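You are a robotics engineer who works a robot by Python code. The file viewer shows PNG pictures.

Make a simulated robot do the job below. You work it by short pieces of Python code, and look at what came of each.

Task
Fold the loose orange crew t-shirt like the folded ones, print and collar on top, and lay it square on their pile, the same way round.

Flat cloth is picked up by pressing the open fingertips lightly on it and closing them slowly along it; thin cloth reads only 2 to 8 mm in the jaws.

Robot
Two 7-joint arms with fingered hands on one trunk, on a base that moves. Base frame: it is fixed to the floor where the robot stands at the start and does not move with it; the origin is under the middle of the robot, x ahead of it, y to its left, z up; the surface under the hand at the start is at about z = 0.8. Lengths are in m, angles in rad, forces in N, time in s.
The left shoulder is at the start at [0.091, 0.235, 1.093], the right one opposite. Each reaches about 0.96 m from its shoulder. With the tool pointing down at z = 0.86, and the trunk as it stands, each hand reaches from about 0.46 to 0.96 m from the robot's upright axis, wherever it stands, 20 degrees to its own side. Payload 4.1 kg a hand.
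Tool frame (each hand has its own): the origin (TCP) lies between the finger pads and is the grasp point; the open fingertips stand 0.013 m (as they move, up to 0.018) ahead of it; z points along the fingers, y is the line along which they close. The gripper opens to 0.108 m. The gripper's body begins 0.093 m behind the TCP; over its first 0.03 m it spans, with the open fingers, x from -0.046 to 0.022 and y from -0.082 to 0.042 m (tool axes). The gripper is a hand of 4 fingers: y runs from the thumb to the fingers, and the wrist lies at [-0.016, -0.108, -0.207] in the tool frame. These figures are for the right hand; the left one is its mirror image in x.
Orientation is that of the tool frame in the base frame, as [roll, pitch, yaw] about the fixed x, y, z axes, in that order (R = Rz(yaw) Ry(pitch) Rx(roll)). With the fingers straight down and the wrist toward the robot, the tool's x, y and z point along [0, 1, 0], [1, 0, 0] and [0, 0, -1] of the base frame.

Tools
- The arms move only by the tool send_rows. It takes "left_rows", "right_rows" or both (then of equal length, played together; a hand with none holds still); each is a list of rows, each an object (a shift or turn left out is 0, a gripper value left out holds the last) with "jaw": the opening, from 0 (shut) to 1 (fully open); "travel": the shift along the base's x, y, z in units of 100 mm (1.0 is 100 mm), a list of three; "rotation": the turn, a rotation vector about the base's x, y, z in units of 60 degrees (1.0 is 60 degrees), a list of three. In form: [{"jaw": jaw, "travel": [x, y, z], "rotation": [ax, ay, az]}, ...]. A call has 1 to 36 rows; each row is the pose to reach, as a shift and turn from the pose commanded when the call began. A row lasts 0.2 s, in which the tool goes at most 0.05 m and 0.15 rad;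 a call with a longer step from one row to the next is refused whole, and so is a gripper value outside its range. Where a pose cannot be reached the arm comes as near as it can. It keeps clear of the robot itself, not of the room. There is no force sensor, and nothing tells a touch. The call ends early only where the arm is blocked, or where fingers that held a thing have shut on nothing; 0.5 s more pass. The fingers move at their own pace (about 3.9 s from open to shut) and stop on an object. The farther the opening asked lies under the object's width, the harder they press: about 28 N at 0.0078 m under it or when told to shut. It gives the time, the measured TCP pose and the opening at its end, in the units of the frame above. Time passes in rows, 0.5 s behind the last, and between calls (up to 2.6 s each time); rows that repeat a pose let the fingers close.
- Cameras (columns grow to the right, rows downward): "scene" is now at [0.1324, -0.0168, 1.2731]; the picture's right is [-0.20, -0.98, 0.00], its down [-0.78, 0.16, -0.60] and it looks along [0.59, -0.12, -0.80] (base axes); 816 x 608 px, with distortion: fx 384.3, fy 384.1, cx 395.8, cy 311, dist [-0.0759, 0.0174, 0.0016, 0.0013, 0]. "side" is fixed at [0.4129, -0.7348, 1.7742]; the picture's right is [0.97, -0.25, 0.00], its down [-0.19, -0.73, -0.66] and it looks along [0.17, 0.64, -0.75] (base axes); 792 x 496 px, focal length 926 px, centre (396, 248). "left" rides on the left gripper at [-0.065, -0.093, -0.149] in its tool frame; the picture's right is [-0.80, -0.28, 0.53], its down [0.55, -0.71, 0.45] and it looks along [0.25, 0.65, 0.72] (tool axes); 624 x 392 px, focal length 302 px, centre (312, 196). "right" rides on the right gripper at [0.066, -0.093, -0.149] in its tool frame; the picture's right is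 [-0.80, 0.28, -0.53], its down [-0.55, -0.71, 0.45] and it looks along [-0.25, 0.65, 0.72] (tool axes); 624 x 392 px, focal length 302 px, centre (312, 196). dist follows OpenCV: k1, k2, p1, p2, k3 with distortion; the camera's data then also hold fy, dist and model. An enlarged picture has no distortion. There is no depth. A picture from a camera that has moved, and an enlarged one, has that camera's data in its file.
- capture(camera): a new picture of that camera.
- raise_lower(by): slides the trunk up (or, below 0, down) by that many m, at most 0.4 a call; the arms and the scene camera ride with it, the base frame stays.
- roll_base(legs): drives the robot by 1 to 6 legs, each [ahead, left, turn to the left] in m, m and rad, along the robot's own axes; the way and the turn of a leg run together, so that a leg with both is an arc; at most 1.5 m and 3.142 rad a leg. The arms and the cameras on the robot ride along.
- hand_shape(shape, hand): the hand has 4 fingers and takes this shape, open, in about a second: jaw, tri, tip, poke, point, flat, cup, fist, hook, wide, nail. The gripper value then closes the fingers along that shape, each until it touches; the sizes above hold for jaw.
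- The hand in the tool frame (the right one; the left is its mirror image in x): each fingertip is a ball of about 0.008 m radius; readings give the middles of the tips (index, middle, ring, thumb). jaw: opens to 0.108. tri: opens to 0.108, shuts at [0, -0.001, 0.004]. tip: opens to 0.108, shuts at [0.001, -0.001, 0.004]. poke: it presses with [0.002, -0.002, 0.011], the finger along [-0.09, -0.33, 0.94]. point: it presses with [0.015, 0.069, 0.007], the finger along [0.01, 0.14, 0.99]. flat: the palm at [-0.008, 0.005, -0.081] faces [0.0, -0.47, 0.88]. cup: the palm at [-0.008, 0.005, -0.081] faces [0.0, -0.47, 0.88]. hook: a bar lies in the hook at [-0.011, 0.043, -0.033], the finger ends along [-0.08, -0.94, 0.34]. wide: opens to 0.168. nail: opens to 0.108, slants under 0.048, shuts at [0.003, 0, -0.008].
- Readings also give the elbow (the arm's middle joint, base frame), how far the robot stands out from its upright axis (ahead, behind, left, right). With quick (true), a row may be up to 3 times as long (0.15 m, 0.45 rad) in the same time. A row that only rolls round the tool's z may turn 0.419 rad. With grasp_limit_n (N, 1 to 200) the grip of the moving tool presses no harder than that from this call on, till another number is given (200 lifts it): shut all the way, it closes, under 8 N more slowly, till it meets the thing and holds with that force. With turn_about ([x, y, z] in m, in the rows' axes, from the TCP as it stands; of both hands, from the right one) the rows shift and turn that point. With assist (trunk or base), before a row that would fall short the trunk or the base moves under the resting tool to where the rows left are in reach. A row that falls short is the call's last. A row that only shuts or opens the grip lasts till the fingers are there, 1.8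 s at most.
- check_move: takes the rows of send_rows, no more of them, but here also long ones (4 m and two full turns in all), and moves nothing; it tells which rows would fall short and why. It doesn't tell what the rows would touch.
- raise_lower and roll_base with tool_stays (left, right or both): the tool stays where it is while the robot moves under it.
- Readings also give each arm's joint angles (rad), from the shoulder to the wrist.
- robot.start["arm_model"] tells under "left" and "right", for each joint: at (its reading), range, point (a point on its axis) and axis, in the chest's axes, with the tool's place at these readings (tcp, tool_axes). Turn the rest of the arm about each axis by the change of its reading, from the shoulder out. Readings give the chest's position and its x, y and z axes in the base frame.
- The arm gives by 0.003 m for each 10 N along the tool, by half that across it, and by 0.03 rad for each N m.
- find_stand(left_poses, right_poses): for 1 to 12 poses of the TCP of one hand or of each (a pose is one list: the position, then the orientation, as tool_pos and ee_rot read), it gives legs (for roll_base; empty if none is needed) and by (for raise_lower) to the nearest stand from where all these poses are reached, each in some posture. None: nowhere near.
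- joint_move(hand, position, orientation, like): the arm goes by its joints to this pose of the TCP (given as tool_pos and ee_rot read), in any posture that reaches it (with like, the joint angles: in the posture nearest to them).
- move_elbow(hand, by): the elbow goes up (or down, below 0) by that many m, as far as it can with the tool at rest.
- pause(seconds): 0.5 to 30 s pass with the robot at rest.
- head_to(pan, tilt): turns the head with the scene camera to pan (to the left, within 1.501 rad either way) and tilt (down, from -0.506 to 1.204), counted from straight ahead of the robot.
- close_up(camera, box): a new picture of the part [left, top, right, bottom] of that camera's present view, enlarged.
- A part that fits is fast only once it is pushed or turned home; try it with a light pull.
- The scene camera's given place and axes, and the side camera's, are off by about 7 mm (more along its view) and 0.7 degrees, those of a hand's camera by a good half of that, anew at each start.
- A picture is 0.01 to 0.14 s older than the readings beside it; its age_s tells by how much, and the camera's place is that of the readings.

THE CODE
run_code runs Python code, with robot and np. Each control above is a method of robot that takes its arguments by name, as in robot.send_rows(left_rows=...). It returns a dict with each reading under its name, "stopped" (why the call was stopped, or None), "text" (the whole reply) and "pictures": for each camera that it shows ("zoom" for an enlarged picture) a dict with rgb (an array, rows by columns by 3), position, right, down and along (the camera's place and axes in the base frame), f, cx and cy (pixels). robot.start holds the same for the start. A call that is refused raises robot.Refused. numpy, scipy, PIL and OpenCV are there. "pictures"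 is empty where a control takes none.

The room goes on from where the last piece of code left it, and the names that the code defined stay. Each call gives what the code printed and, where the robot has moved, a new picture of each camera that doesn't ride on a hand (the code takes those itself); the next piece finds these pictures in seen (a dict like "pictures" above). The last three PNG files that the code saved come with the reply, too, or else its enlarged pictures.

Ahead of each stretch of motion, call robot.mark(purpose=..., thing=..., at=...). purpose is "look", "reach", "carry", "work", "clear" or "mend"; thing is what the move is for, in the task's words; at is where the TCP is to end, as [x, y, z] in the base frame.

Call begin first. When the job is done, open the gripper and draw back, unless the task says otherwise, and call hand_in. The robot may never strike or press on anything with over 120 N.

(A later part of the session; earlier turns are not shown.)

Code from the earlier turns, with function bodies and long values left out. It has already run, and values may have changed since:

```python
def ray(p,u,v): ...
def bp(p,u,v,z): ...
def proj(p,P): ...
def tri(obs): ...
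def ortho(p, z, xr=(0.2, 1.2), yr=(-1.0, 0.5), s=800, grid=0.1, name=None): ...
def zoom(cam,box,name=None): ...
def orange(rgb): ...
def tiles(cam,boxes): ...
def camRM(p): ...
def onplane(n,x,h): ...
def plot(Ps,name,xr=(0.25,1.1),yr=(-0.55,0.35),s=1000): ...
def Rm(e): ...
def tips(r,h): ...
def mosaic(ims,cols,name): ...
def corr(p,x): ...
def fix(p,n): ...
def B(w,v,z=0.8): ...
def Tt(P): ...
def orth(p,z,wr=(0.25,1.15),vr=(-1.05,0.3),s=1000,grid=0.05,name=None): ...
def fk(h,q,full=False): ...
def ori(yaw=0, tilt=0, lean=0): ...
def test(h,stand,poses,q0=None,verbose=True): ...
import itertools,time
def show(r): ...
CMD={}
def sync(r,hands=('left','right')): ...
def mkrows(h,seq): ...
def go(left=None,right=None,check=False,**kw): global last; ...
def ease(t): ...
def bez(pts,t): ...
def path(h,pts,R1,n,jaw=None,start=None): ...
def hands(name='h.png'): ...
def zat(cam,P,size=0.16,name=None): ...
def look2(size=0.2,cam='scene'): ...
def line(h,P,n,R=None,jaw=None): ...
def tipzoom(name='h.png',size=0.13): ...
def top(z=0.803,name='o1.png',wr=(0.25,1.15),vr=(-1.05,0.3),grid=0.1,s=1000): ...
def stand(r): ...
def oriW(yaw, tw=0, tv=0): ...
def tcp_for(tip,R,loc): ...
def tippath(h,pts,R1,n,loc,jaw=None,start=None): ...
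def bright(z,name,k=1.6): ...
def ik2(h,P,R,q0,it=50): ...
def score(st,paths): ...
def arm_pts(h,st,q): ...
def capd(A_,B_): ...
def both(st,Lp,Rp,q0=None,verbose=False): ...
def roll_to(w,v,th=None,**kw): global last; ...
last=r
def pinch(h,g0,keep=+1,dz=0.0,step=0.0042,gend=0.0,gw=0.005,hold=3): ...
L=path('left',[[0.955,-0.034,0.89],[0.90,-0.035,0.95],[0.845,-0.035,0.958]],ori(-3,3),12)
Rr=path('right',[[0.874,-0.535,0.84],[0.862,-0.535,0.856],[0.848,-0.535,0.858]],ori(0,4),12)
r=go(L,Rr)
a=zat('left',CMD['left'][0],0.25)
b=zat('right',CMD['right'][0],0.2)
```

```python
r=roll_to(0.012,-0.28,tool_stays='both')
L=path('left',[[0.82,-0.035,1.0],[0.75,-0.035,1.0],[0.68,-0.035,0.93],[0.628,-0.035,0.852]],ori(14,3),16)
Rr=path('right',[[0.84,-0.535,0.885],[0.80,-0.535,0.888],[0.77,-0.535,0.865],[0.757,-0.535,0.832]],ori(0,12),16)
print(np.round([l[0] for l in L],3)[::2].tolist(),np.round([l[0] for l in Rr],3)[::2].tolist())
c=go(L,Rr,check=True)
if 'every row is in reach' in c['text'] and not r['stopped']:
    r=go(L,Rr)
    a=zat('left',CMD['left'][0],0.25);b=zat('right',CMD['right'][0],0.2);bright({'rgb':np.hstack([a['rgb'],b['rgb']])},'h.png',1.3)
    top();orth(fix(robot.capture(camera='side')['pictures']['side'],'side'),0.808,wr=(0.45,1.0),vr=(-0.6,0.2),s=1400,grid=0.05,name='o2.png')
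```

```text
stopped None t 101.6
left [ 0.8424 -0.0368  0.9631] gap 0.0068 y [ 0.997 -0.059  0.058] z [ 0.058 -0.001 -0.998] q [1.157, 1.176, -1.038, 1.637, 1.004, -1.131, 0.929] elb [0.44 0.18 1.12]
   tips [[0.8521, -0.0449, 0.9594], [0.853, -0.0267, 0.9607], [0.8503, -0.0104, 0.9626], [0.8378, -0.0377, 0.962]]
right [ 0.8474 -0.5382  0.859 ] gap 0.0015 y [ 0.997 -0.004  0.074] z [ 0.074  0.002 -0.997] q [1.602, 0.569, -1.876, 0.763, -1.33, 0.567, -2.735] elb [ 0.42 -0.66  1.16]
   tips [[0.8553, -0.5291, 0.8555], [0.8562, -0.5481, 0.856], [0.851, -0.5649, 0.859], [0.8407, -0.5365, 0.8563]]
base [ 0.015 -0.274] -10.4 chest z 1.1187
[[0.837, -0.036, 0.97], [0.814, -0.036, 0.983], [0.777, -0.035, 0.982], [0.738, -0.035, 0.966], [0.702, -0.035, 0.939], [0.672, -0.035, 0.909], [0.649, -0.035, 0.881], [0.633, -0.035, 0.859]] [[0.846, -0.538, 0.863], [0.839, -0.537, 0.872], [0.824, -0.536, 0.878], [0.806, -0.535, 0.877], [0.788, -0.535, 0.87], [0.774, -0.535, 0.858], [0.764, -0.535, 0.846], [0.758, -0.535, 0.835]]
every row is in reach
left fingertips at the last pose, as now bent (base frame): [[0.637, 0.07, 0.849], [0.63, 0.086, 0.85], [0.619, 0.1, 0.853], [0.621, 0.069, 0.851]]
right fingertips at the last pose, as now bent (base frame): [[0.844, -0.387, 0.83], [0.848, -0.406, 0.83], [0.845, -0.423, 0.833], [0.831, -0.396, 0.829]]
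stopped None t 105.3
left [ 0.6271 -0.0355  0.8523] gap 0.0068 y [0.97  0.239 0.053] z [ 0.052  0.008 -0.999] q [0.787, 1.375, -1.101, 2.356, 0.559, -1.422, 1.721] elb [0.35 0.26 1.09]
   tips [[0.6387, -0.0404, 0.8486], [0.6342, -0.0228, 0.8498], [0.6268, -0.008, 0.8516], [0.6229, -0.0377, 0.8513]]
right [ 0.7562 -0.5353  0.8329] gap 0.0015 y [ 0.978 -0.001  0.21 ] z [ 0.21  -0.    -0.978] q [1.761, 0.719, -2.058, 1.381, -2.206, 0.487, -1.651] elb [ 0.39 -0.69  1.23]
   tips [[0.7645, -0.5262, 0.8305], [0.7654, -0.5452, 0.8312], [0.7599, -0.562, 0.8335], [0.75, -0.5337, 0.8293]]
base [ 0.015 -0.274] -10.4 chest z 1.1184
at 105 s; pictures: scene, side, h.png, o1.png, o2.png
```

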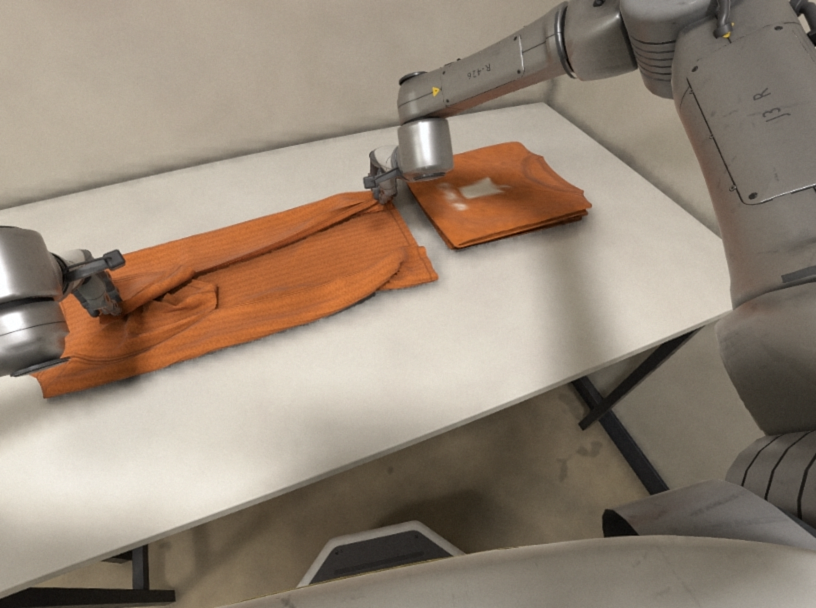

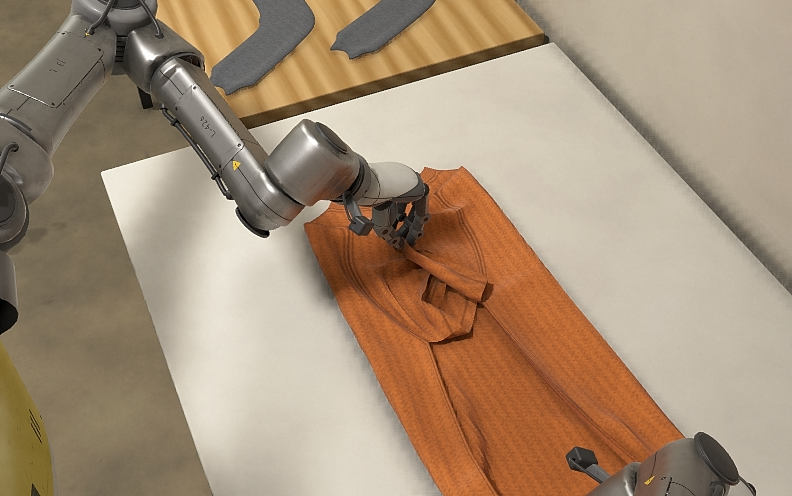

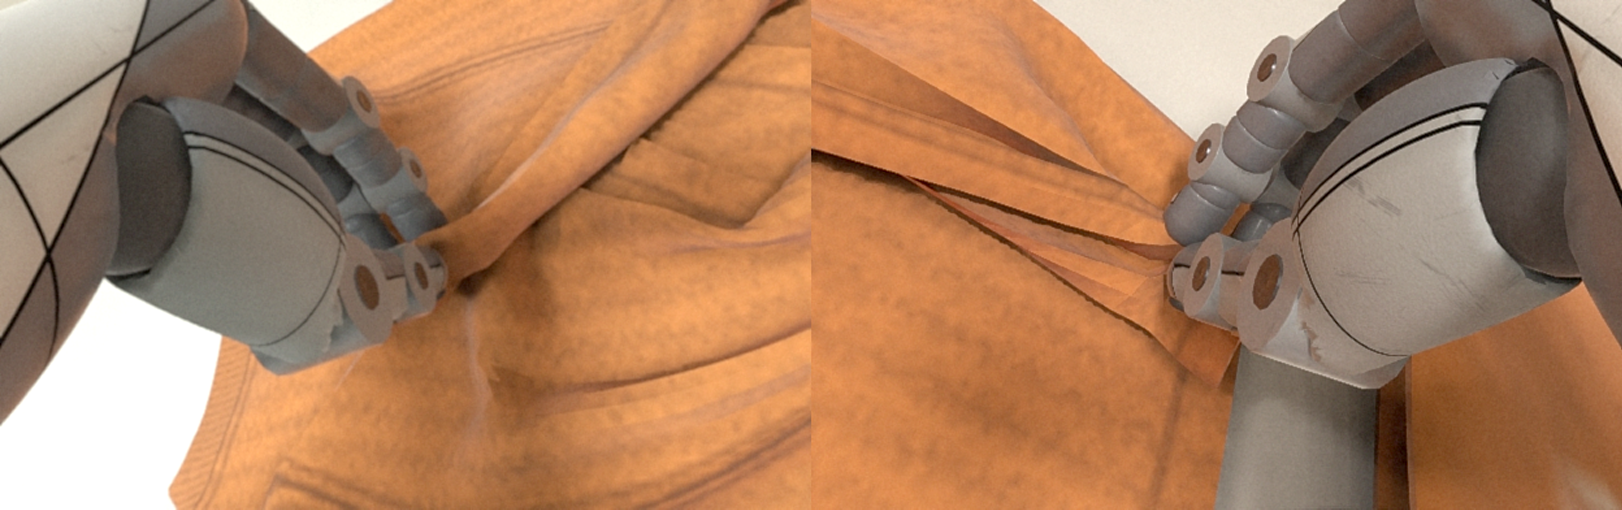

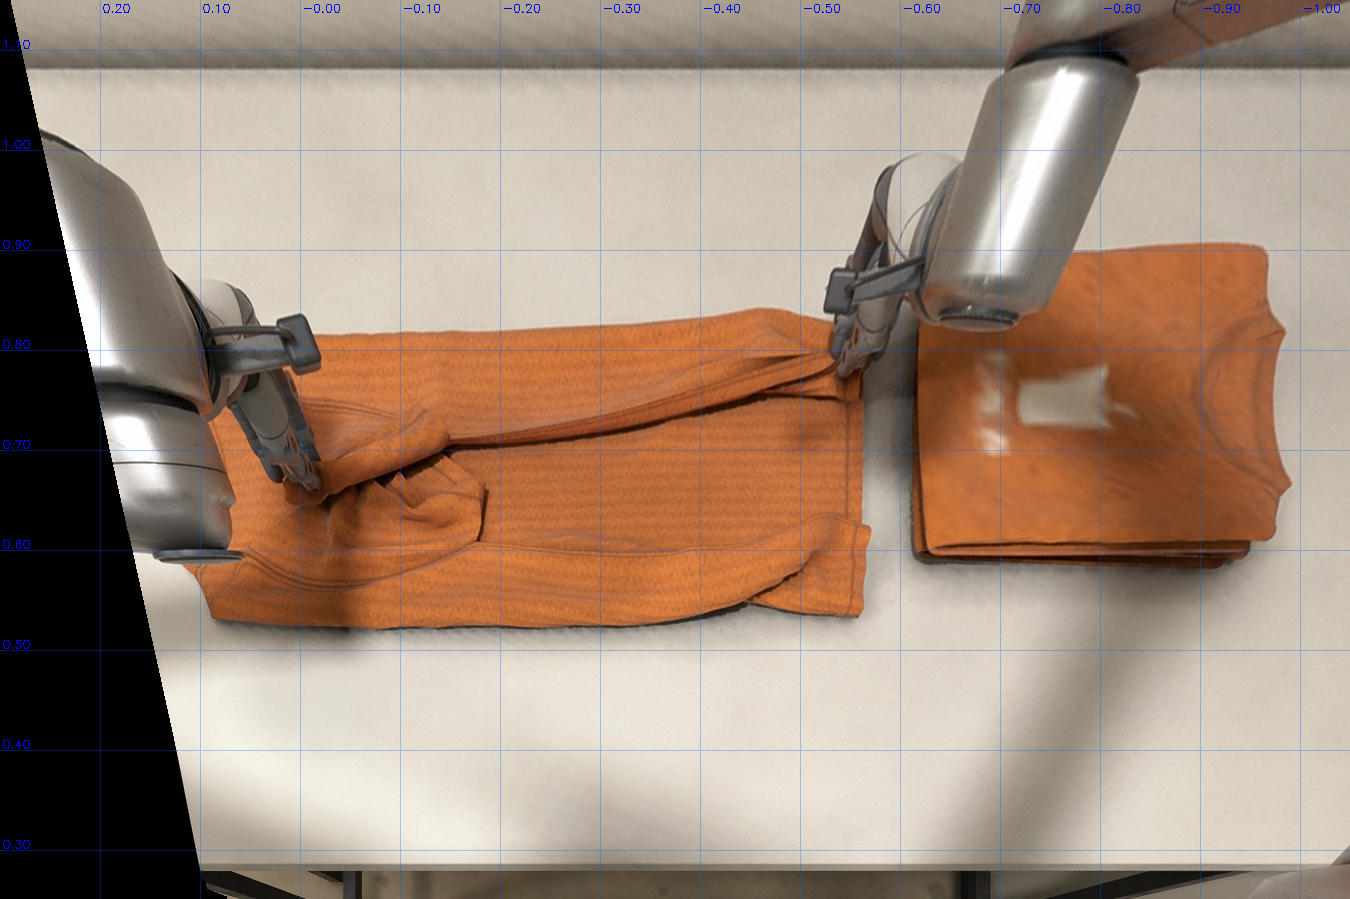

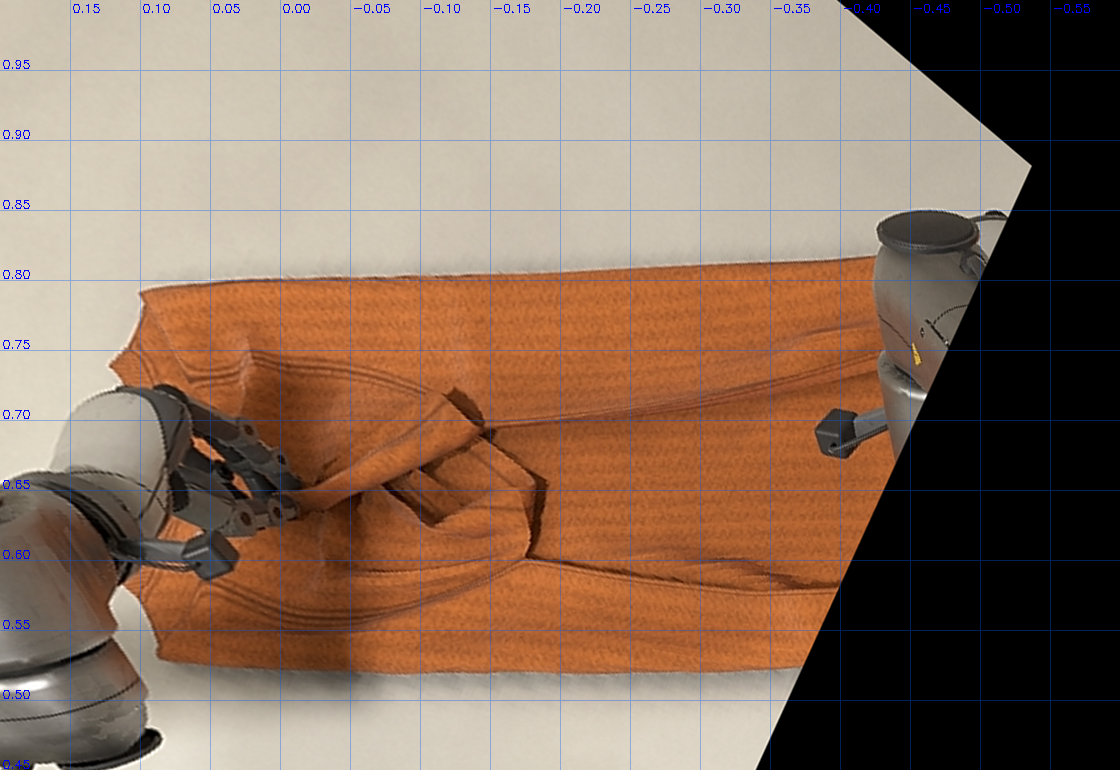

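```python
robot.mark(purpose='clear',thing='far side of the loose orange t-shirt (let go and brush flat)',at=B(0.575,-0.04,0.86).tolist())
L=path('left',[[0.612,-0.038,0.846]],ori(14,-8),6,jaw=0.33)
L+=path('left',[[0.575,-0.045,0.838],[0.555,-0.045,0.856]],ori(10,-24),7,start=L[-1][:2])
Rr=path('right',[[0.742,-0.535,0.83]],ori(0,5),3)
Rr+=path('right',[[0.722,-0.535,0.83]],ori(0,-5),5,jaw=0.33,start=Rr[-1][:2])
Rr+=path('right',[[0.685,-0.535,0.828],[0.672,-0.535,0.855]],ori(0,-12),5,start=Rr[-1][:2])
c=go(L,Rr,check=True)
if 'every row is in reach' in c['text']:
    r=go(L,Rr)
    a=zat('left',[0.66,-0.07,0.83],0.3);b=zat('right',[0.76,-0.5,0.82],0.25);bright({'rgb':np.hstack([a['rgb'],b['rgb']])},'h.png',1.3)
    top();zat('side',[0.67,-0.08,0.82],0.45,'s.png')
```

```text
every row is in reach
left fingertips at the last pose, as now bent (base frame): [[0.564, 0.046, 0.849], [0.558, 0.063, 0.849], [0.55, 0.078, 0.854], [0.55, 0.047, 0.857]]
right fingertips at the last pose, as now bent (base frame): [[0.758, -0.402, 0.849], [0.763, -0.42, 0.849], [0.761, -0.438, 0.854], [0.746, -0.411, 0.854]]
stopped None t 108.5
left [ 0.5545 -0.0456  0.8563] gap 0.0346 y [ 0.899  0.156 -0.408] z [-0.402 -0.073 -0.913] q [0.888, 1.436, -1.018, 2.351, 1.22, -1.408, 1.504] elb [0.35 0.26 1.13]
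   tips [[0.5761, -0.0498, 0.8418], [0.5744, -0.0315, 0.842], [0.5733, -0.0143, 0.8455], [0.5298, -0.0483, 0.8638]]
right [ 0.6713 -0.5347  0.8554] gap 0.0361 y [ 0.979 -0.003 -0.204] z [-0.204  0.001 -0.979] q [1.796, 0.815, -2.056, 1.393, -1.396, 0.681, -2.403] elb [ 0.37 -0.72  1.25]
   tips [[0.6964, -0.5254, 0.8471], [0.6946, -0.5436, 0.8458], [0.6962, -0.5629, 0.85], [0.6454, -0.5371, 0.858]]
base [ 0.015 -0.274] -10.4 chest z 1.1192
at 109 s; pictures: scene, side, h.png, o1.png, s.png
```

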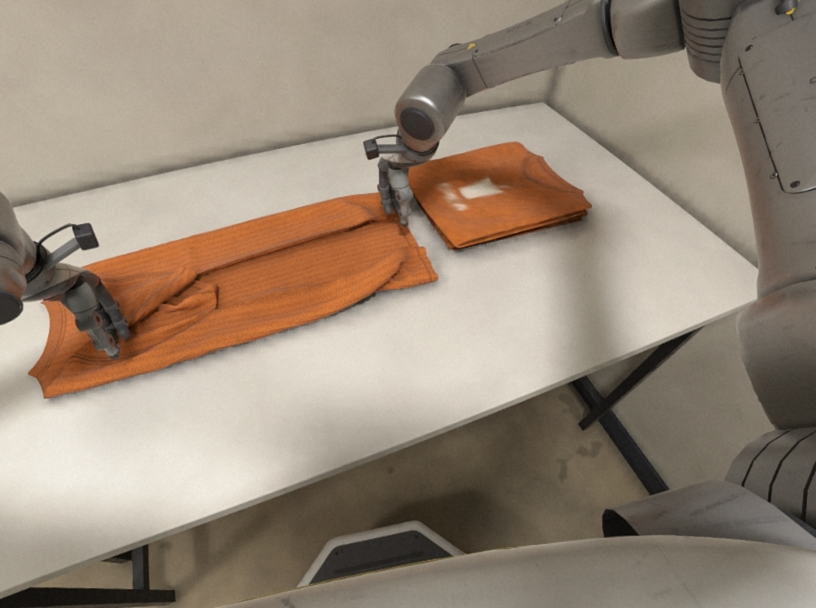

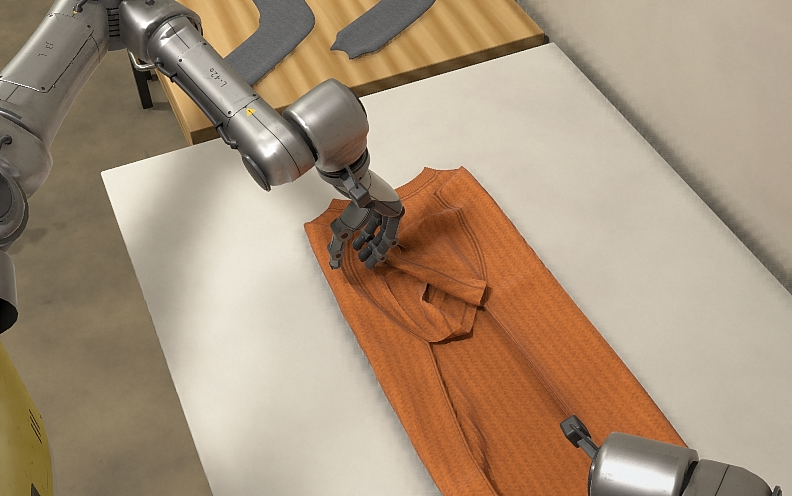

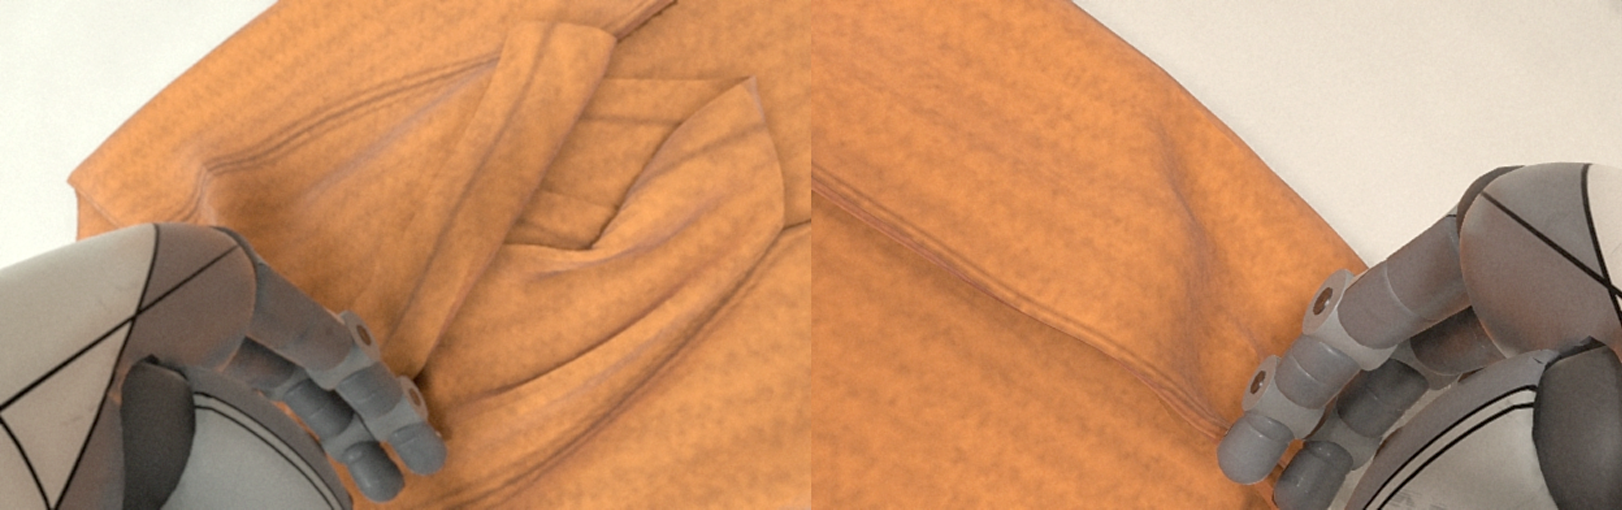

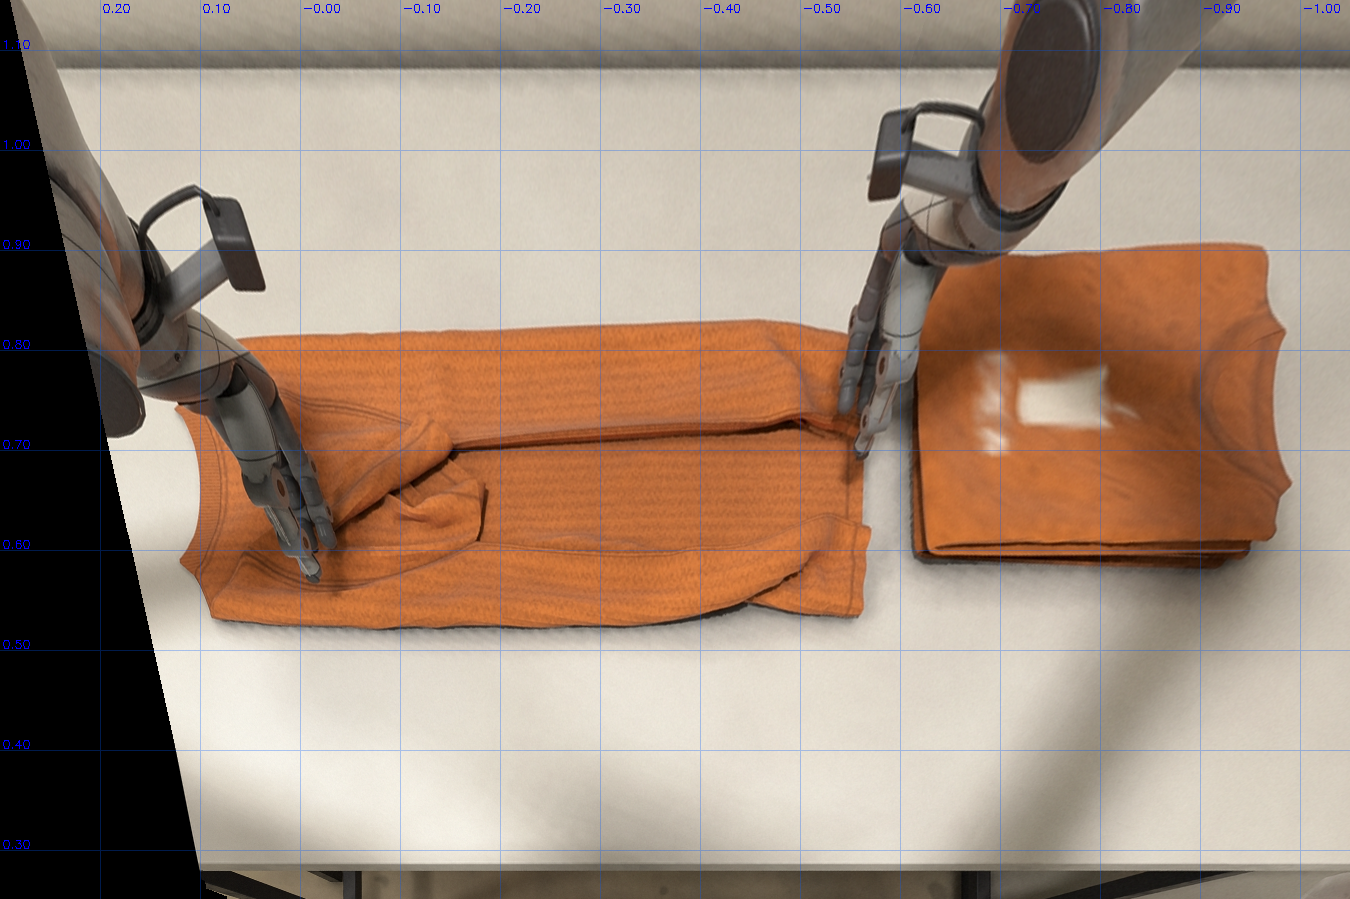

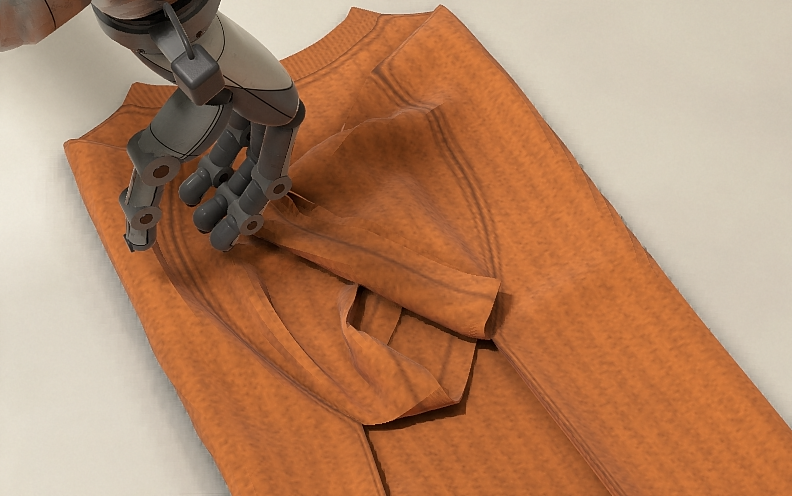

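```python
res=[];t=time.time()
def hf(far,yn,yf,te):
    N=[([0.56,0.075,0.815],ori(yn[0])),([0.56,0.0,0.93],ori(yn[0],-10)),([0.56,-0.16,1.05],ori((yn[0]+yn[1])/2,-20)),([0.56,-0.32,1.05],ori((yn[0]+yn[1])/2,-30)),([0.56,-0.52,0.85],ori(yn[1],te)),([0.56,-0.59,0.87],ori(yn[1],-10))]
    F=[([0.765,0.085,0.815],ori(yf[0])),([0.765,0.0,0.93],ori(yf[0],-10)),([0.77,-0.16,1.05],ori((yf[0]+yf[1])/2,-20)),([0.775,-0.32,1.05],ori((yf[0]+yf[1])/2,-30)),([0.78,-0.52,0.85],ori(yf[1],te)),([0.78,-0.59,0.87],ori(yf[1],-10))]
    return (F,N) if far=='left' else (N,F)
Q0={'left':np.array([1.1,0.9,-1.1,1.2,1.4,-0.9,-0.5]),'right':np.array([1.2,0.5,-1.7,1.3,-2.0,1.6,-0.6])}
for far in('left','right'):
    Lp,Rp=hf(far,(-75,-90),(-100,-90),-40)
    for w0,v0,th,dz in itertools.product([0.015,0.08],[0.25,0.1,-0.05,-0.2,-0.35,-0.5],[-45,-25,-10,10],[0.04,0.2]):
        st=(w0,v0,th,dz)
        a=both(st,Lp[:3],Rp[:3],Q0) if v0>-0.3 else (1,0,0,0)
        b=both(st,Lp[3:],Rp[3:],Q0) if v0<0 else (1,0,0,0)
        res.append((far,st,a,b))
print(time.time()-t)
for k in(2,3):
    print('part',k-1)
    for x in sorted([x for x in res if x[k][0]<0.004 and x[k][2]>-0.02],key=lambda x:-x[k][1])[:14]: print(x[0],x[1],np.array(x[k]).tolist())
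```

```text
13.534453392028809
part 1
left (0.08, 0.1, -10, 0.2) [0.001, 0.31, 0.032, 0.91]
left (0.08, 0.25, -45, 0.04) [0.0, 0.29, 0.037, 0.91]
left (0.08, 0.1, -25, 0.04) [0.0, 0.29, 0.037, 0.91]
right (0.08, 0.1, 10, 0.04) [0.0, 0.29, -0.003, 0.91]
right (0.08, 0.1, 10, 0.2) [0.0, 0.27, 0.017, 0.91]
left (0.015, 0.1, -25, 0.04) [0.002, 0.24, 0.012, 0.91]
left (0.08, -0.05, -10, 0.04) [0.0, 0.19, 0.037, 0.91]
left (0.015, -0.05, -10, 0.04) [0.0, 0.15, 0.009, 0.91]
left (0.08, 0.25, -45, 0.2) [0.0, 0.15, 0.037, 0.91]
left (0.08, 0.1, -25, 0.2) [0.0, 0.15, 0.037, 0.91]
left (0.015, 0.1, -25, 0.2) [0.0, 0.08, 0.037, 0.91]
left (0.08, -0.05, -10, 0.2) [0.0, 0.03, 0.037, 0.91]
left (0.015, 0.25, -45, 0.2) [0.0, 0.01, 0.037, 0.91]
part 2
left (0.08, -0.35, -25, 0.2) [0.0, 0.52, 0.035, 0.948]
left (0.08, -0.2, -45, 0.2) [0.0, 0.46, 0.035, 0.948]
left (0.08, -0.35, -25, 0.04) [0.0, 0.46, 0.035, 0.948]
left (0.08, -0.2, -45, 0.04) [0.0, 0.44, 0.035, 0.948]
left (0.08, -0.5, -10, 0.04) [0.0, 0.44, 0.023, 0.948]
left (0.08, -0.5, -10, 0.2) [0.0, 0.43, 0.035, 0.948]
left (0.015, -0.35, -25, 0.04) [0.0, 0.42, 0.035, 0.948]
left (0.015, -0.2, -45, 0.04) [0.0, 0.41, 0.035, 0.948]
left (0.015, -0.5, -10, 0.04) [0.0, 0.38, -0.004, 0.948]
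right (0.08, -0.5, 10, 0.2) [0.0, 0.35, 0.043, 0.948]
left (0.08, -0.35, -10, 0.04) [0.003, 0.32, 0.027, 0.948]
left (0.08, -0.35, -45, 0.04) [0.0, 0.28, 0.035, 0.948]
right (0.08, -0.35, 10, 0.04) [0.0, 0.27, 0.021, 0.948]
right (0.08, -0.5, 10, 0.04) [0.0, 0.27, 0.034, 0.948]
at 109 s; pictures: none, as the robot has not moved
```

```python
s3=fix(robot.capture(camera='scene')['pictures']['scene'],'scene')
for nm,(u,v) in dict(footL_right=(174,597),postL=(141,588),footR=(655,490),postR=(590,400),baseFL=(328,539),baseFR=(424,521),baseR=(472,553)).items(): print(nm,np.round(Tt(bp(s3,u,v,0.03)),3),np.round(Tt(bp(s3,u,v,0.25)),3))
def hf2(vm,D,te=-40,yn=(-78,-90),yf=(-98,-90)):
    N=[([0.56,0.08,0.815],ori(yn[0])),([0.56,vm,1.0],ori((yn[0]+yn[1])/2,-18)),([0.56,vm-D,1.0],ori((yn[0]+yn[1])/2,-18)),([0.56,-0.52,0.85],ori(yn[1],te)),([0.56,-0.58,0.86],ori(yn[1],-10)),([0.56,-0.54,0.82],ori(yn[1],0))]
    F=[([0.765,0.085,0.815],ori(yf[0])),([0.77,vm,1.0],ori((yf[0]+yf[1])/2,-18)),([0.77,vm-D,1.0],ori((yf[0]+yf[1])/2,-18)),([0.78,-0.52,0.85],ori(yf[1],te)),([0.78,-0.58,0.86],ori(yf[1],-10)),([0.78,-0.54,0.82],ori(yf[1],0))]
    return F,N
out=[]
for D in(0.30,0.36):
  Lp,Rp=hf2(-0.235+D/2,D)
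  for w0,v0,th,dz in itertools.product([0.05,0.08],[0.04,-0.02,-0.08],[-18,-10,-3],[0.04,0.12]):
    a=both((w0,v0,th,dz),Lp[:2],Rp[:2],Q0);b=both((w0,v0-D,th,dz),Lp[2:],Rp[2:],Q0)
    out.append((max(a[0],b[0]),min(a[1],b[1]),min(a[2],b[2]),D,(w0,v0,th,dz)))
for x in sorted(out,key=lambda x:(max(x[0],0.003),-x[1]))[:12]: print(np.array(x[:4]).tolist(),x[4])
```

```text
footL_right [0.329 0.255 0.03 ] [0.297 0.158 0.25 ]
postL [0.382 0.343 0.03 ] [0.341 0.231 0.25 ]
footR [ 0.063 -1.204  0.03 ] [ 0.076 -1.052  0.25 ]
postR [ 0.403 -1.2    0.03 ] [ 0.357 -1.049  0.25 ]
baseFL [ 0.322 -0.19   0.03 ] [ 0.291 -0.212  0.25 ]
baseFR [ 0.265 -0.474  0.03 ] [ 0.244 -0.447  0.25 ]
baseR [ 0.135 -0.57   0.03 ] [ 0.136 -0.527  0.25 ]
[0.0, 0.25, 0.036, 0.36] (0.08, 0.04, -18, 0.04)
[0.0, 0.24, 0.036, 0.36] (0.08, -0.02, -10, 0.04)
[0.0, 0.22, 0.033, 0.36] (0.08, -0.08, -3, 0.04)
[0.0, 0.17, 0.036, 0.36] (0.08, 0.04, -18, 0.12)
[0.0, 0.17, 0.036, 0.36] (0.08, -0.02, -10, 0.12)
[0.0, 0.15, 0.03, 0.36] (0.08, -0.08, -3, 0.12)
[0.0, 0.09, 0.036, 0.3] (0.08, -0.02, -18, 0.04)
[0.0, 0.09, 0.036, 0.36] (0.08, -0.02, -18, 0.04)
[0.0, 0.08, 0.036, 0.3] (0.08, -0.08, -10, 0.04)
[0.0, 0.08, 0.036, 0.36] (0.08, -0.08, -10, 0.04)
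[0.0, 0.07, 0.036, 0.36] (0.05, -0.02, -18, 0.04)
[0.0, 0.06, 0.027, 0.36] (0.05, -0.08, -10, 0.04)
at 109 s; pictures: none, as the robot has not moved
```

```python
print('table far right',np.round(Tt(bp(s3,545,103,0.8)),3),'right edge',np.round(Tt(bp(s3,745,288,0.8)),3),'skirting',np.round(Tt(bp(s3,648,492,0.0)),3),np.round(Tt(bp(s3,575,385,0.0)),3))
robot.mark(purpose='reach',thing='shoulders of the loose orange t-shirt',at=B(0.77,0.085,0.82).tolist())
st=stand(last);dw,dv=0.08-st[0],-0.04-st[1]
L=path('left',[[0.60,-0.06,0.93],[0.77-dw,0.075-dv,0.90]],ori(-96,5),18,0.46)
Rr=path('right',[[0.62,-0.45,0.94],[0.56-dw,0.07-dv,0.90]],ori(-80,5),18,0.46)
c=go(L,Rr,check=True)
Lp=L[::3]+[L[-1]];Rp=Rr[::3]+[Rr[-1]]
print(both(st,Lp,Rp,{h:np.array(last[h+'_joint angles']) for h in('left','right')},True))
```

```text
table far right [ 1.079 -1.179  0.8  ] right edge [ 0.315 -1.106  0.8  ] skirting [ 0.066 -1.198  0.   ] [ 0.482 -1.205  0.   ]
right hand would fall short: row 17, 18 (row 17: the arm would meet the robot's body; short by 0.014 m and 0.052 rad; no clear posture reaches the last pose from here; it does with the base 0.0 m ahead and 0.1 to the left; it does with the tool turned by [0.489, 0.175, 0.0] rad about the base axes; with assist the robot looks for a place from which the rows are in reach)
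left fingertips at the last pose, as now bent (base frame): [[0.716, -0.062, 0.897], [0.734, -0.061, 0.898], [0.752, -0.06, 0.903], [0.722, -0.011, 0.895]]
right fingertips at the last pose, as now bent (base frame): [[0.533, -0.099, 0.898], [0.516, -0.104, 0.898], [0.498, -0.111, 0.902], [0.505, -0.054, 0.895]]
[ 0.56 -0.05  0.86] [np.float64(0.0), np.float64(0.16), [0.9, 1.4, -1.1, 2.3, 1.2, -1.4, 1.5], np.float64(0.0), np.float64(0.68), [1.7, 0.8, -1.8, 1.4, -1.6, 0.8, -2.3]] 0.302
[ 0.58 -0.05  0.88] [np.float64(0.0), np.float64(0.19), [1.0, 1.5, -1.1, 2.3, 1.3, -1.2, 1.2], np.float64(0.0), np.float64(0.79), [1.8, 0.8, -1.8, 1.5, -1.7, 1.0, -1.9]] 0.251
[ 0.6  -0.07  0.9 ] [np.float64(0.0), np.float64(0.28), [1.0, 1.5, -1.0, 2.2, 1.4, -1.1, 0.8], np.float64(0.0), np.float64(0.74), [1.9, 0.6, -1.8, 1.6, -1.8, 1.3, -1.4]] 0.174
[ 0.64 -0.1   0.91] [np.float64(0.0), np.float64(0.44), [1.0, 1.4, -1.0, 2.1, 1.6, -1.0, 0.3], np.float64(0.0), np.float64(0.58), [2.0, 0.4, -1.8, 1.6, -1.6, 1.4, -1.0]] 0.092
[ 0.67 -0.13  0.91] [np.float64(0.0), np.float64(0.63), [1.0, 1.3, -0.9, 1.9, 1.8, -1.0, -0.3], np.float64(0.0), np.float64(0.48), [2.1, 0.1, -1.9, 1.4, -1.4, 1.5, -0.7]] 0.036
[ 0.7  -0.15  0.9 ] [np.float64(0.0), np.float64(0.83), [1.1, 1.1, -0.9, 1.7, 2.0, -1.1, -0.7], np.float64(0.0), np.float64(0.3), [2.2, -0.1, -1.9, 1.2, -1.2, 1.6, -0.6]] 0.041
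[ 0.71 -0.16  0.9 ] [np.float64(0.0), np.float64(0.81), [1.1, 1.1, -0.9, 1.6, 2.0, -1.2, -0.9], np.float64(0.0), np.float64(0.21), [2.2, -0.2, -1.9, 1.1, -1.1, 1.7, -0.5]] 0.044
(np.float64(0.0), np.float64(0.16), np.float64(0.036), np.float64(0.966))
at 109 s; pictures: scene, side
```

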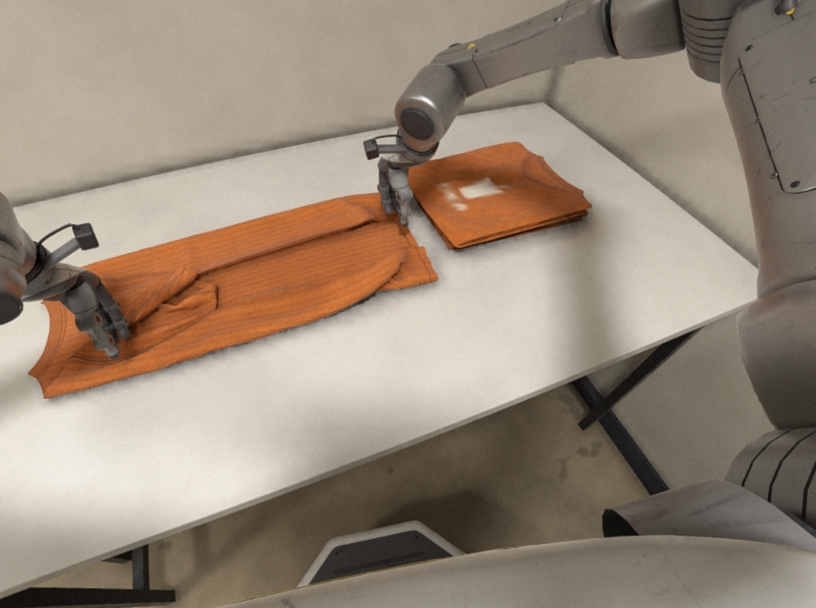

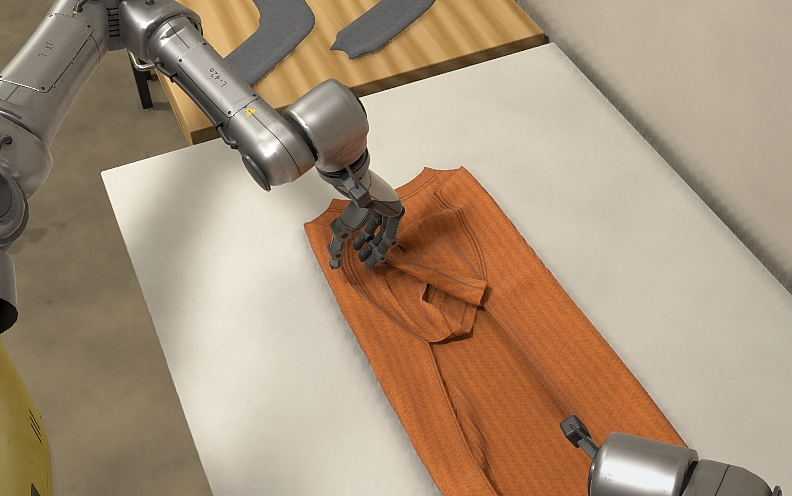

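```python
def chk(Lp,Rp):
    r=robot.check_move(left_rows=mkrows('left',Lp),right_rows=mkrows('right',Rp))
    return ' | '.join(l[:230] for l in r['text'].split('\n') if 'fingertips' not in l)
def sh(ps,st0):
    st=stand(last);d=np.array([st[0]-st0[0],st[1]-st0[1],0]);return [(np.array(p[0])+d,p[1],None) for p in ps]
for w0,v0,D in [(0.08,0.02,0.40),(0.05,0.0,0.40),(0.05,0.03,0.42),(0.02,-0.02,0.42),(0.02,0.02,0.44)]:
    Lp,Rp=hf2(-0.235+D/2,D)
    a=[([0.77,0.075,0.90],ori(-96,5))],[([0.56,0.07,0.90],ori(-80,5))]
    Lq=sh(a[0]+Lp[:2],(w0,v0))+sh(Lp[3:],(w0,v0-D));Rq=sh(a[1]+Rp[:2],(w0,v0))+sh(Rp[3:],(w0,v0-D))
    print((w0,v0,D),chk(L[2:9:3]+Lq,Rr[2:9:3]+Rq))
```

```text
(0.08, 0.02, 0.4) every row is in reach
(0.05, 0.0, 0.4) every row is in reach
(0.05, 0.03, 0.42) left hand would fall short: row 7 (row 7: the arm is stretched; short by 0.006 m and 0.017 rad; another posture of the arm reaches the last pose; with assist the robot looks for a place from which the rows are in reach)
(0.02, -0.02, 0.42) left hand would fall short: row 7 (row 7: the arm is stretched; short by 0.008 m and 0.017 rad; another posture of the arm reaches the last pose; with assist the robot looks for a place from which the rows are in reach) | right hand would fall short: row 4, 5 (row 4: the arm would meet the robot's body; short by 0.013 m and 0.052 rad; another posture of the arm reaches the last pose; with assist the robot looks for a place from which the rows are i
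(0.02, 0.02, 0.44) left hand would fall short: row 7, 8 (row 7: the arm is stretched; short by 0.026 m and 0.052 rad; another posture of the arm reaches the last pose; with assist the robot looks for a place from which the rows are in reach)
at 109 s; pictures: scene, side
```

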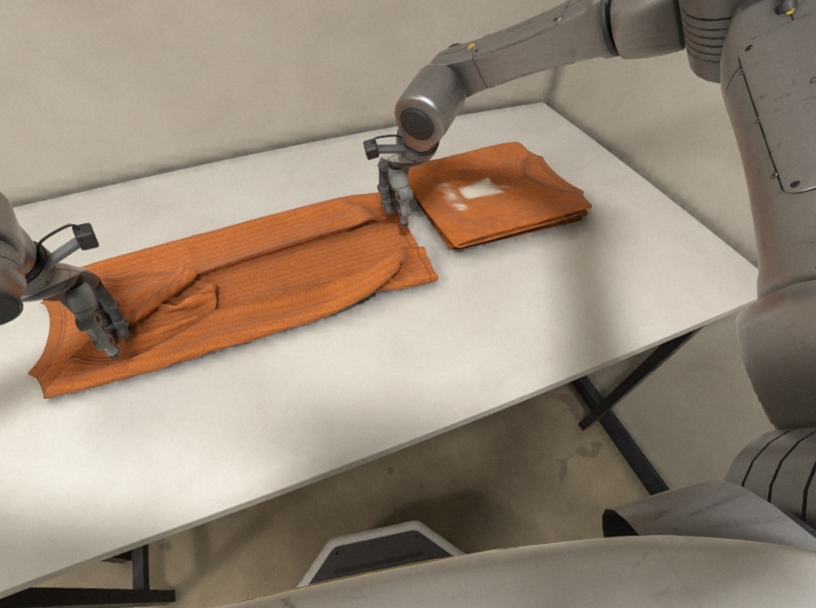

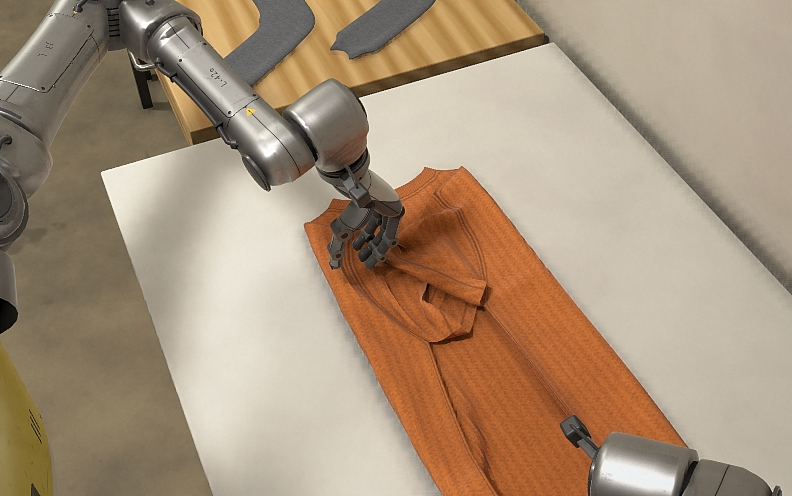

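```python
st=stand(last);dw,dv=0.075-st[0],0.02-st[1]
L=path('left',[[0.60,-0.06,0.94],[0.77-dw,0.06-dv,0.90]],ori(-96,5),18,0.46)
Rr=path('right',[[0.62,-0.47,0.94],[0.56-dw,0.055-dv,0.90]],ori(-80,5),18,0.46)
c=go(L,Rr,check=True)
if 'every row is in reach' in c['text']:
    r=go(L,Rr)
    zs=zat('side',[0.66,0.08,0.805],0.4);orth(zs,0.804,wr=(0.48,0.85),vr=(-0.1,0.2),s=2500,grid=0.05,name='o2.png')
    if not r['stopped']:
        r=roll_to(0.075,0.02)
        a=zat('left',[0.77,0.09,0.805],0.25);b=zat('right',[0.56,0.09,0.805],0.25);bright({'rgb':np.hstack([a['rgb'],b['rgb']])},'h.png',1.3)
        top(wr=(0.45,0.9),vr=(-0.65,0.25),s=1400,grid=0.05);
```

```text
every row is in reach
left fingertips at the last pose, as now bent (base frame): [[0.734, -0.135, 0.897], [0.752, -0.134, 0.898], [0.77, -0.133, 0.903], [0.74, -0.084, 0.895]]
right fingertips at the last pose, as now bent (base frame): [[0.551, -0.172, 0.898], [0.533, -0.177, 0.898], [0.516, -0.184, 0.902], [0.523, -0.127, 0.895]]
stopped None t 113.1
left [ 0.7097 -0.2348  0.9002] gap 0.0477 y [-0.106 -0.99   0.092] z [-0.01  -0.092 -0.996] q [1.098, 0.916, -0.833, 1.585, 1.859, -1.213, -0.735] elb [0.48 0.11 1.07]
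   tips [[0.6987, -0.2663, 0.8986], [0.7163, -0.2684, 0.8989], [0.7341, -0.2707, 0.9034], [0.7166, -0.2028, 0.8937]]
right [ 0.4998 -0.2391  0.9007] gap 0.05 y [ 0.171 -0.981  0.094] z [ 0.014 -0.093 -0.996] q [2.032, 0.023, -1.789, 1.299, -1.318, 1.761, -0.405] elb [ 0.41 -0.41  1.26]
   tips [[0.5145, -0.2701, 0.9007], [0.4959, -0.2733, 0.8996], [0.4788, -0.2761, 0.904], [0.4906, -0.2082, 0.8944]]
base [ 0.015 -0.274] -10.4 chest z 1.1188
stopped None t 115.6
left [0.7667 0.0626 0.9001] gap 0.0477 y [-0.098 -0.991  0.092] z [-0.011 -0.092 -0.996] q [1.098, 0.916, -0.833, 1.581, 1.859, -1.213, -0.735] elb [0.53 0.41 1.07]
   tips [[0.756, 0.031, 0.8985], [0.7736, 0.0291, 0.8988], [0.7914, 0.0269, 0.9032], [0.7734, 0.0947, 0.8935]]
right [0.5559 0.0569 0.9   ] gap 0.05 y [ 0.179 -0.98   0.09 ] z [ 0.013 -0.09  -0.996] q [2.03, 0.024, -1.789, 1.302, -1.319, 1.758, -0.405] elb [ 0.47 -0.11  1.26]
   tips [[0.5709, 0.0259, 0.8999], [0.5523, 0.0226, 0.8988], [0.5353, 0.0196, 0.9032], [0.5466, 0.0877, 0.8938]]
base [0.067 0.014] -9.5 chest z 1.1187
at 116 s; pictures: scene, side, o2.png, h.png, o1.png
```

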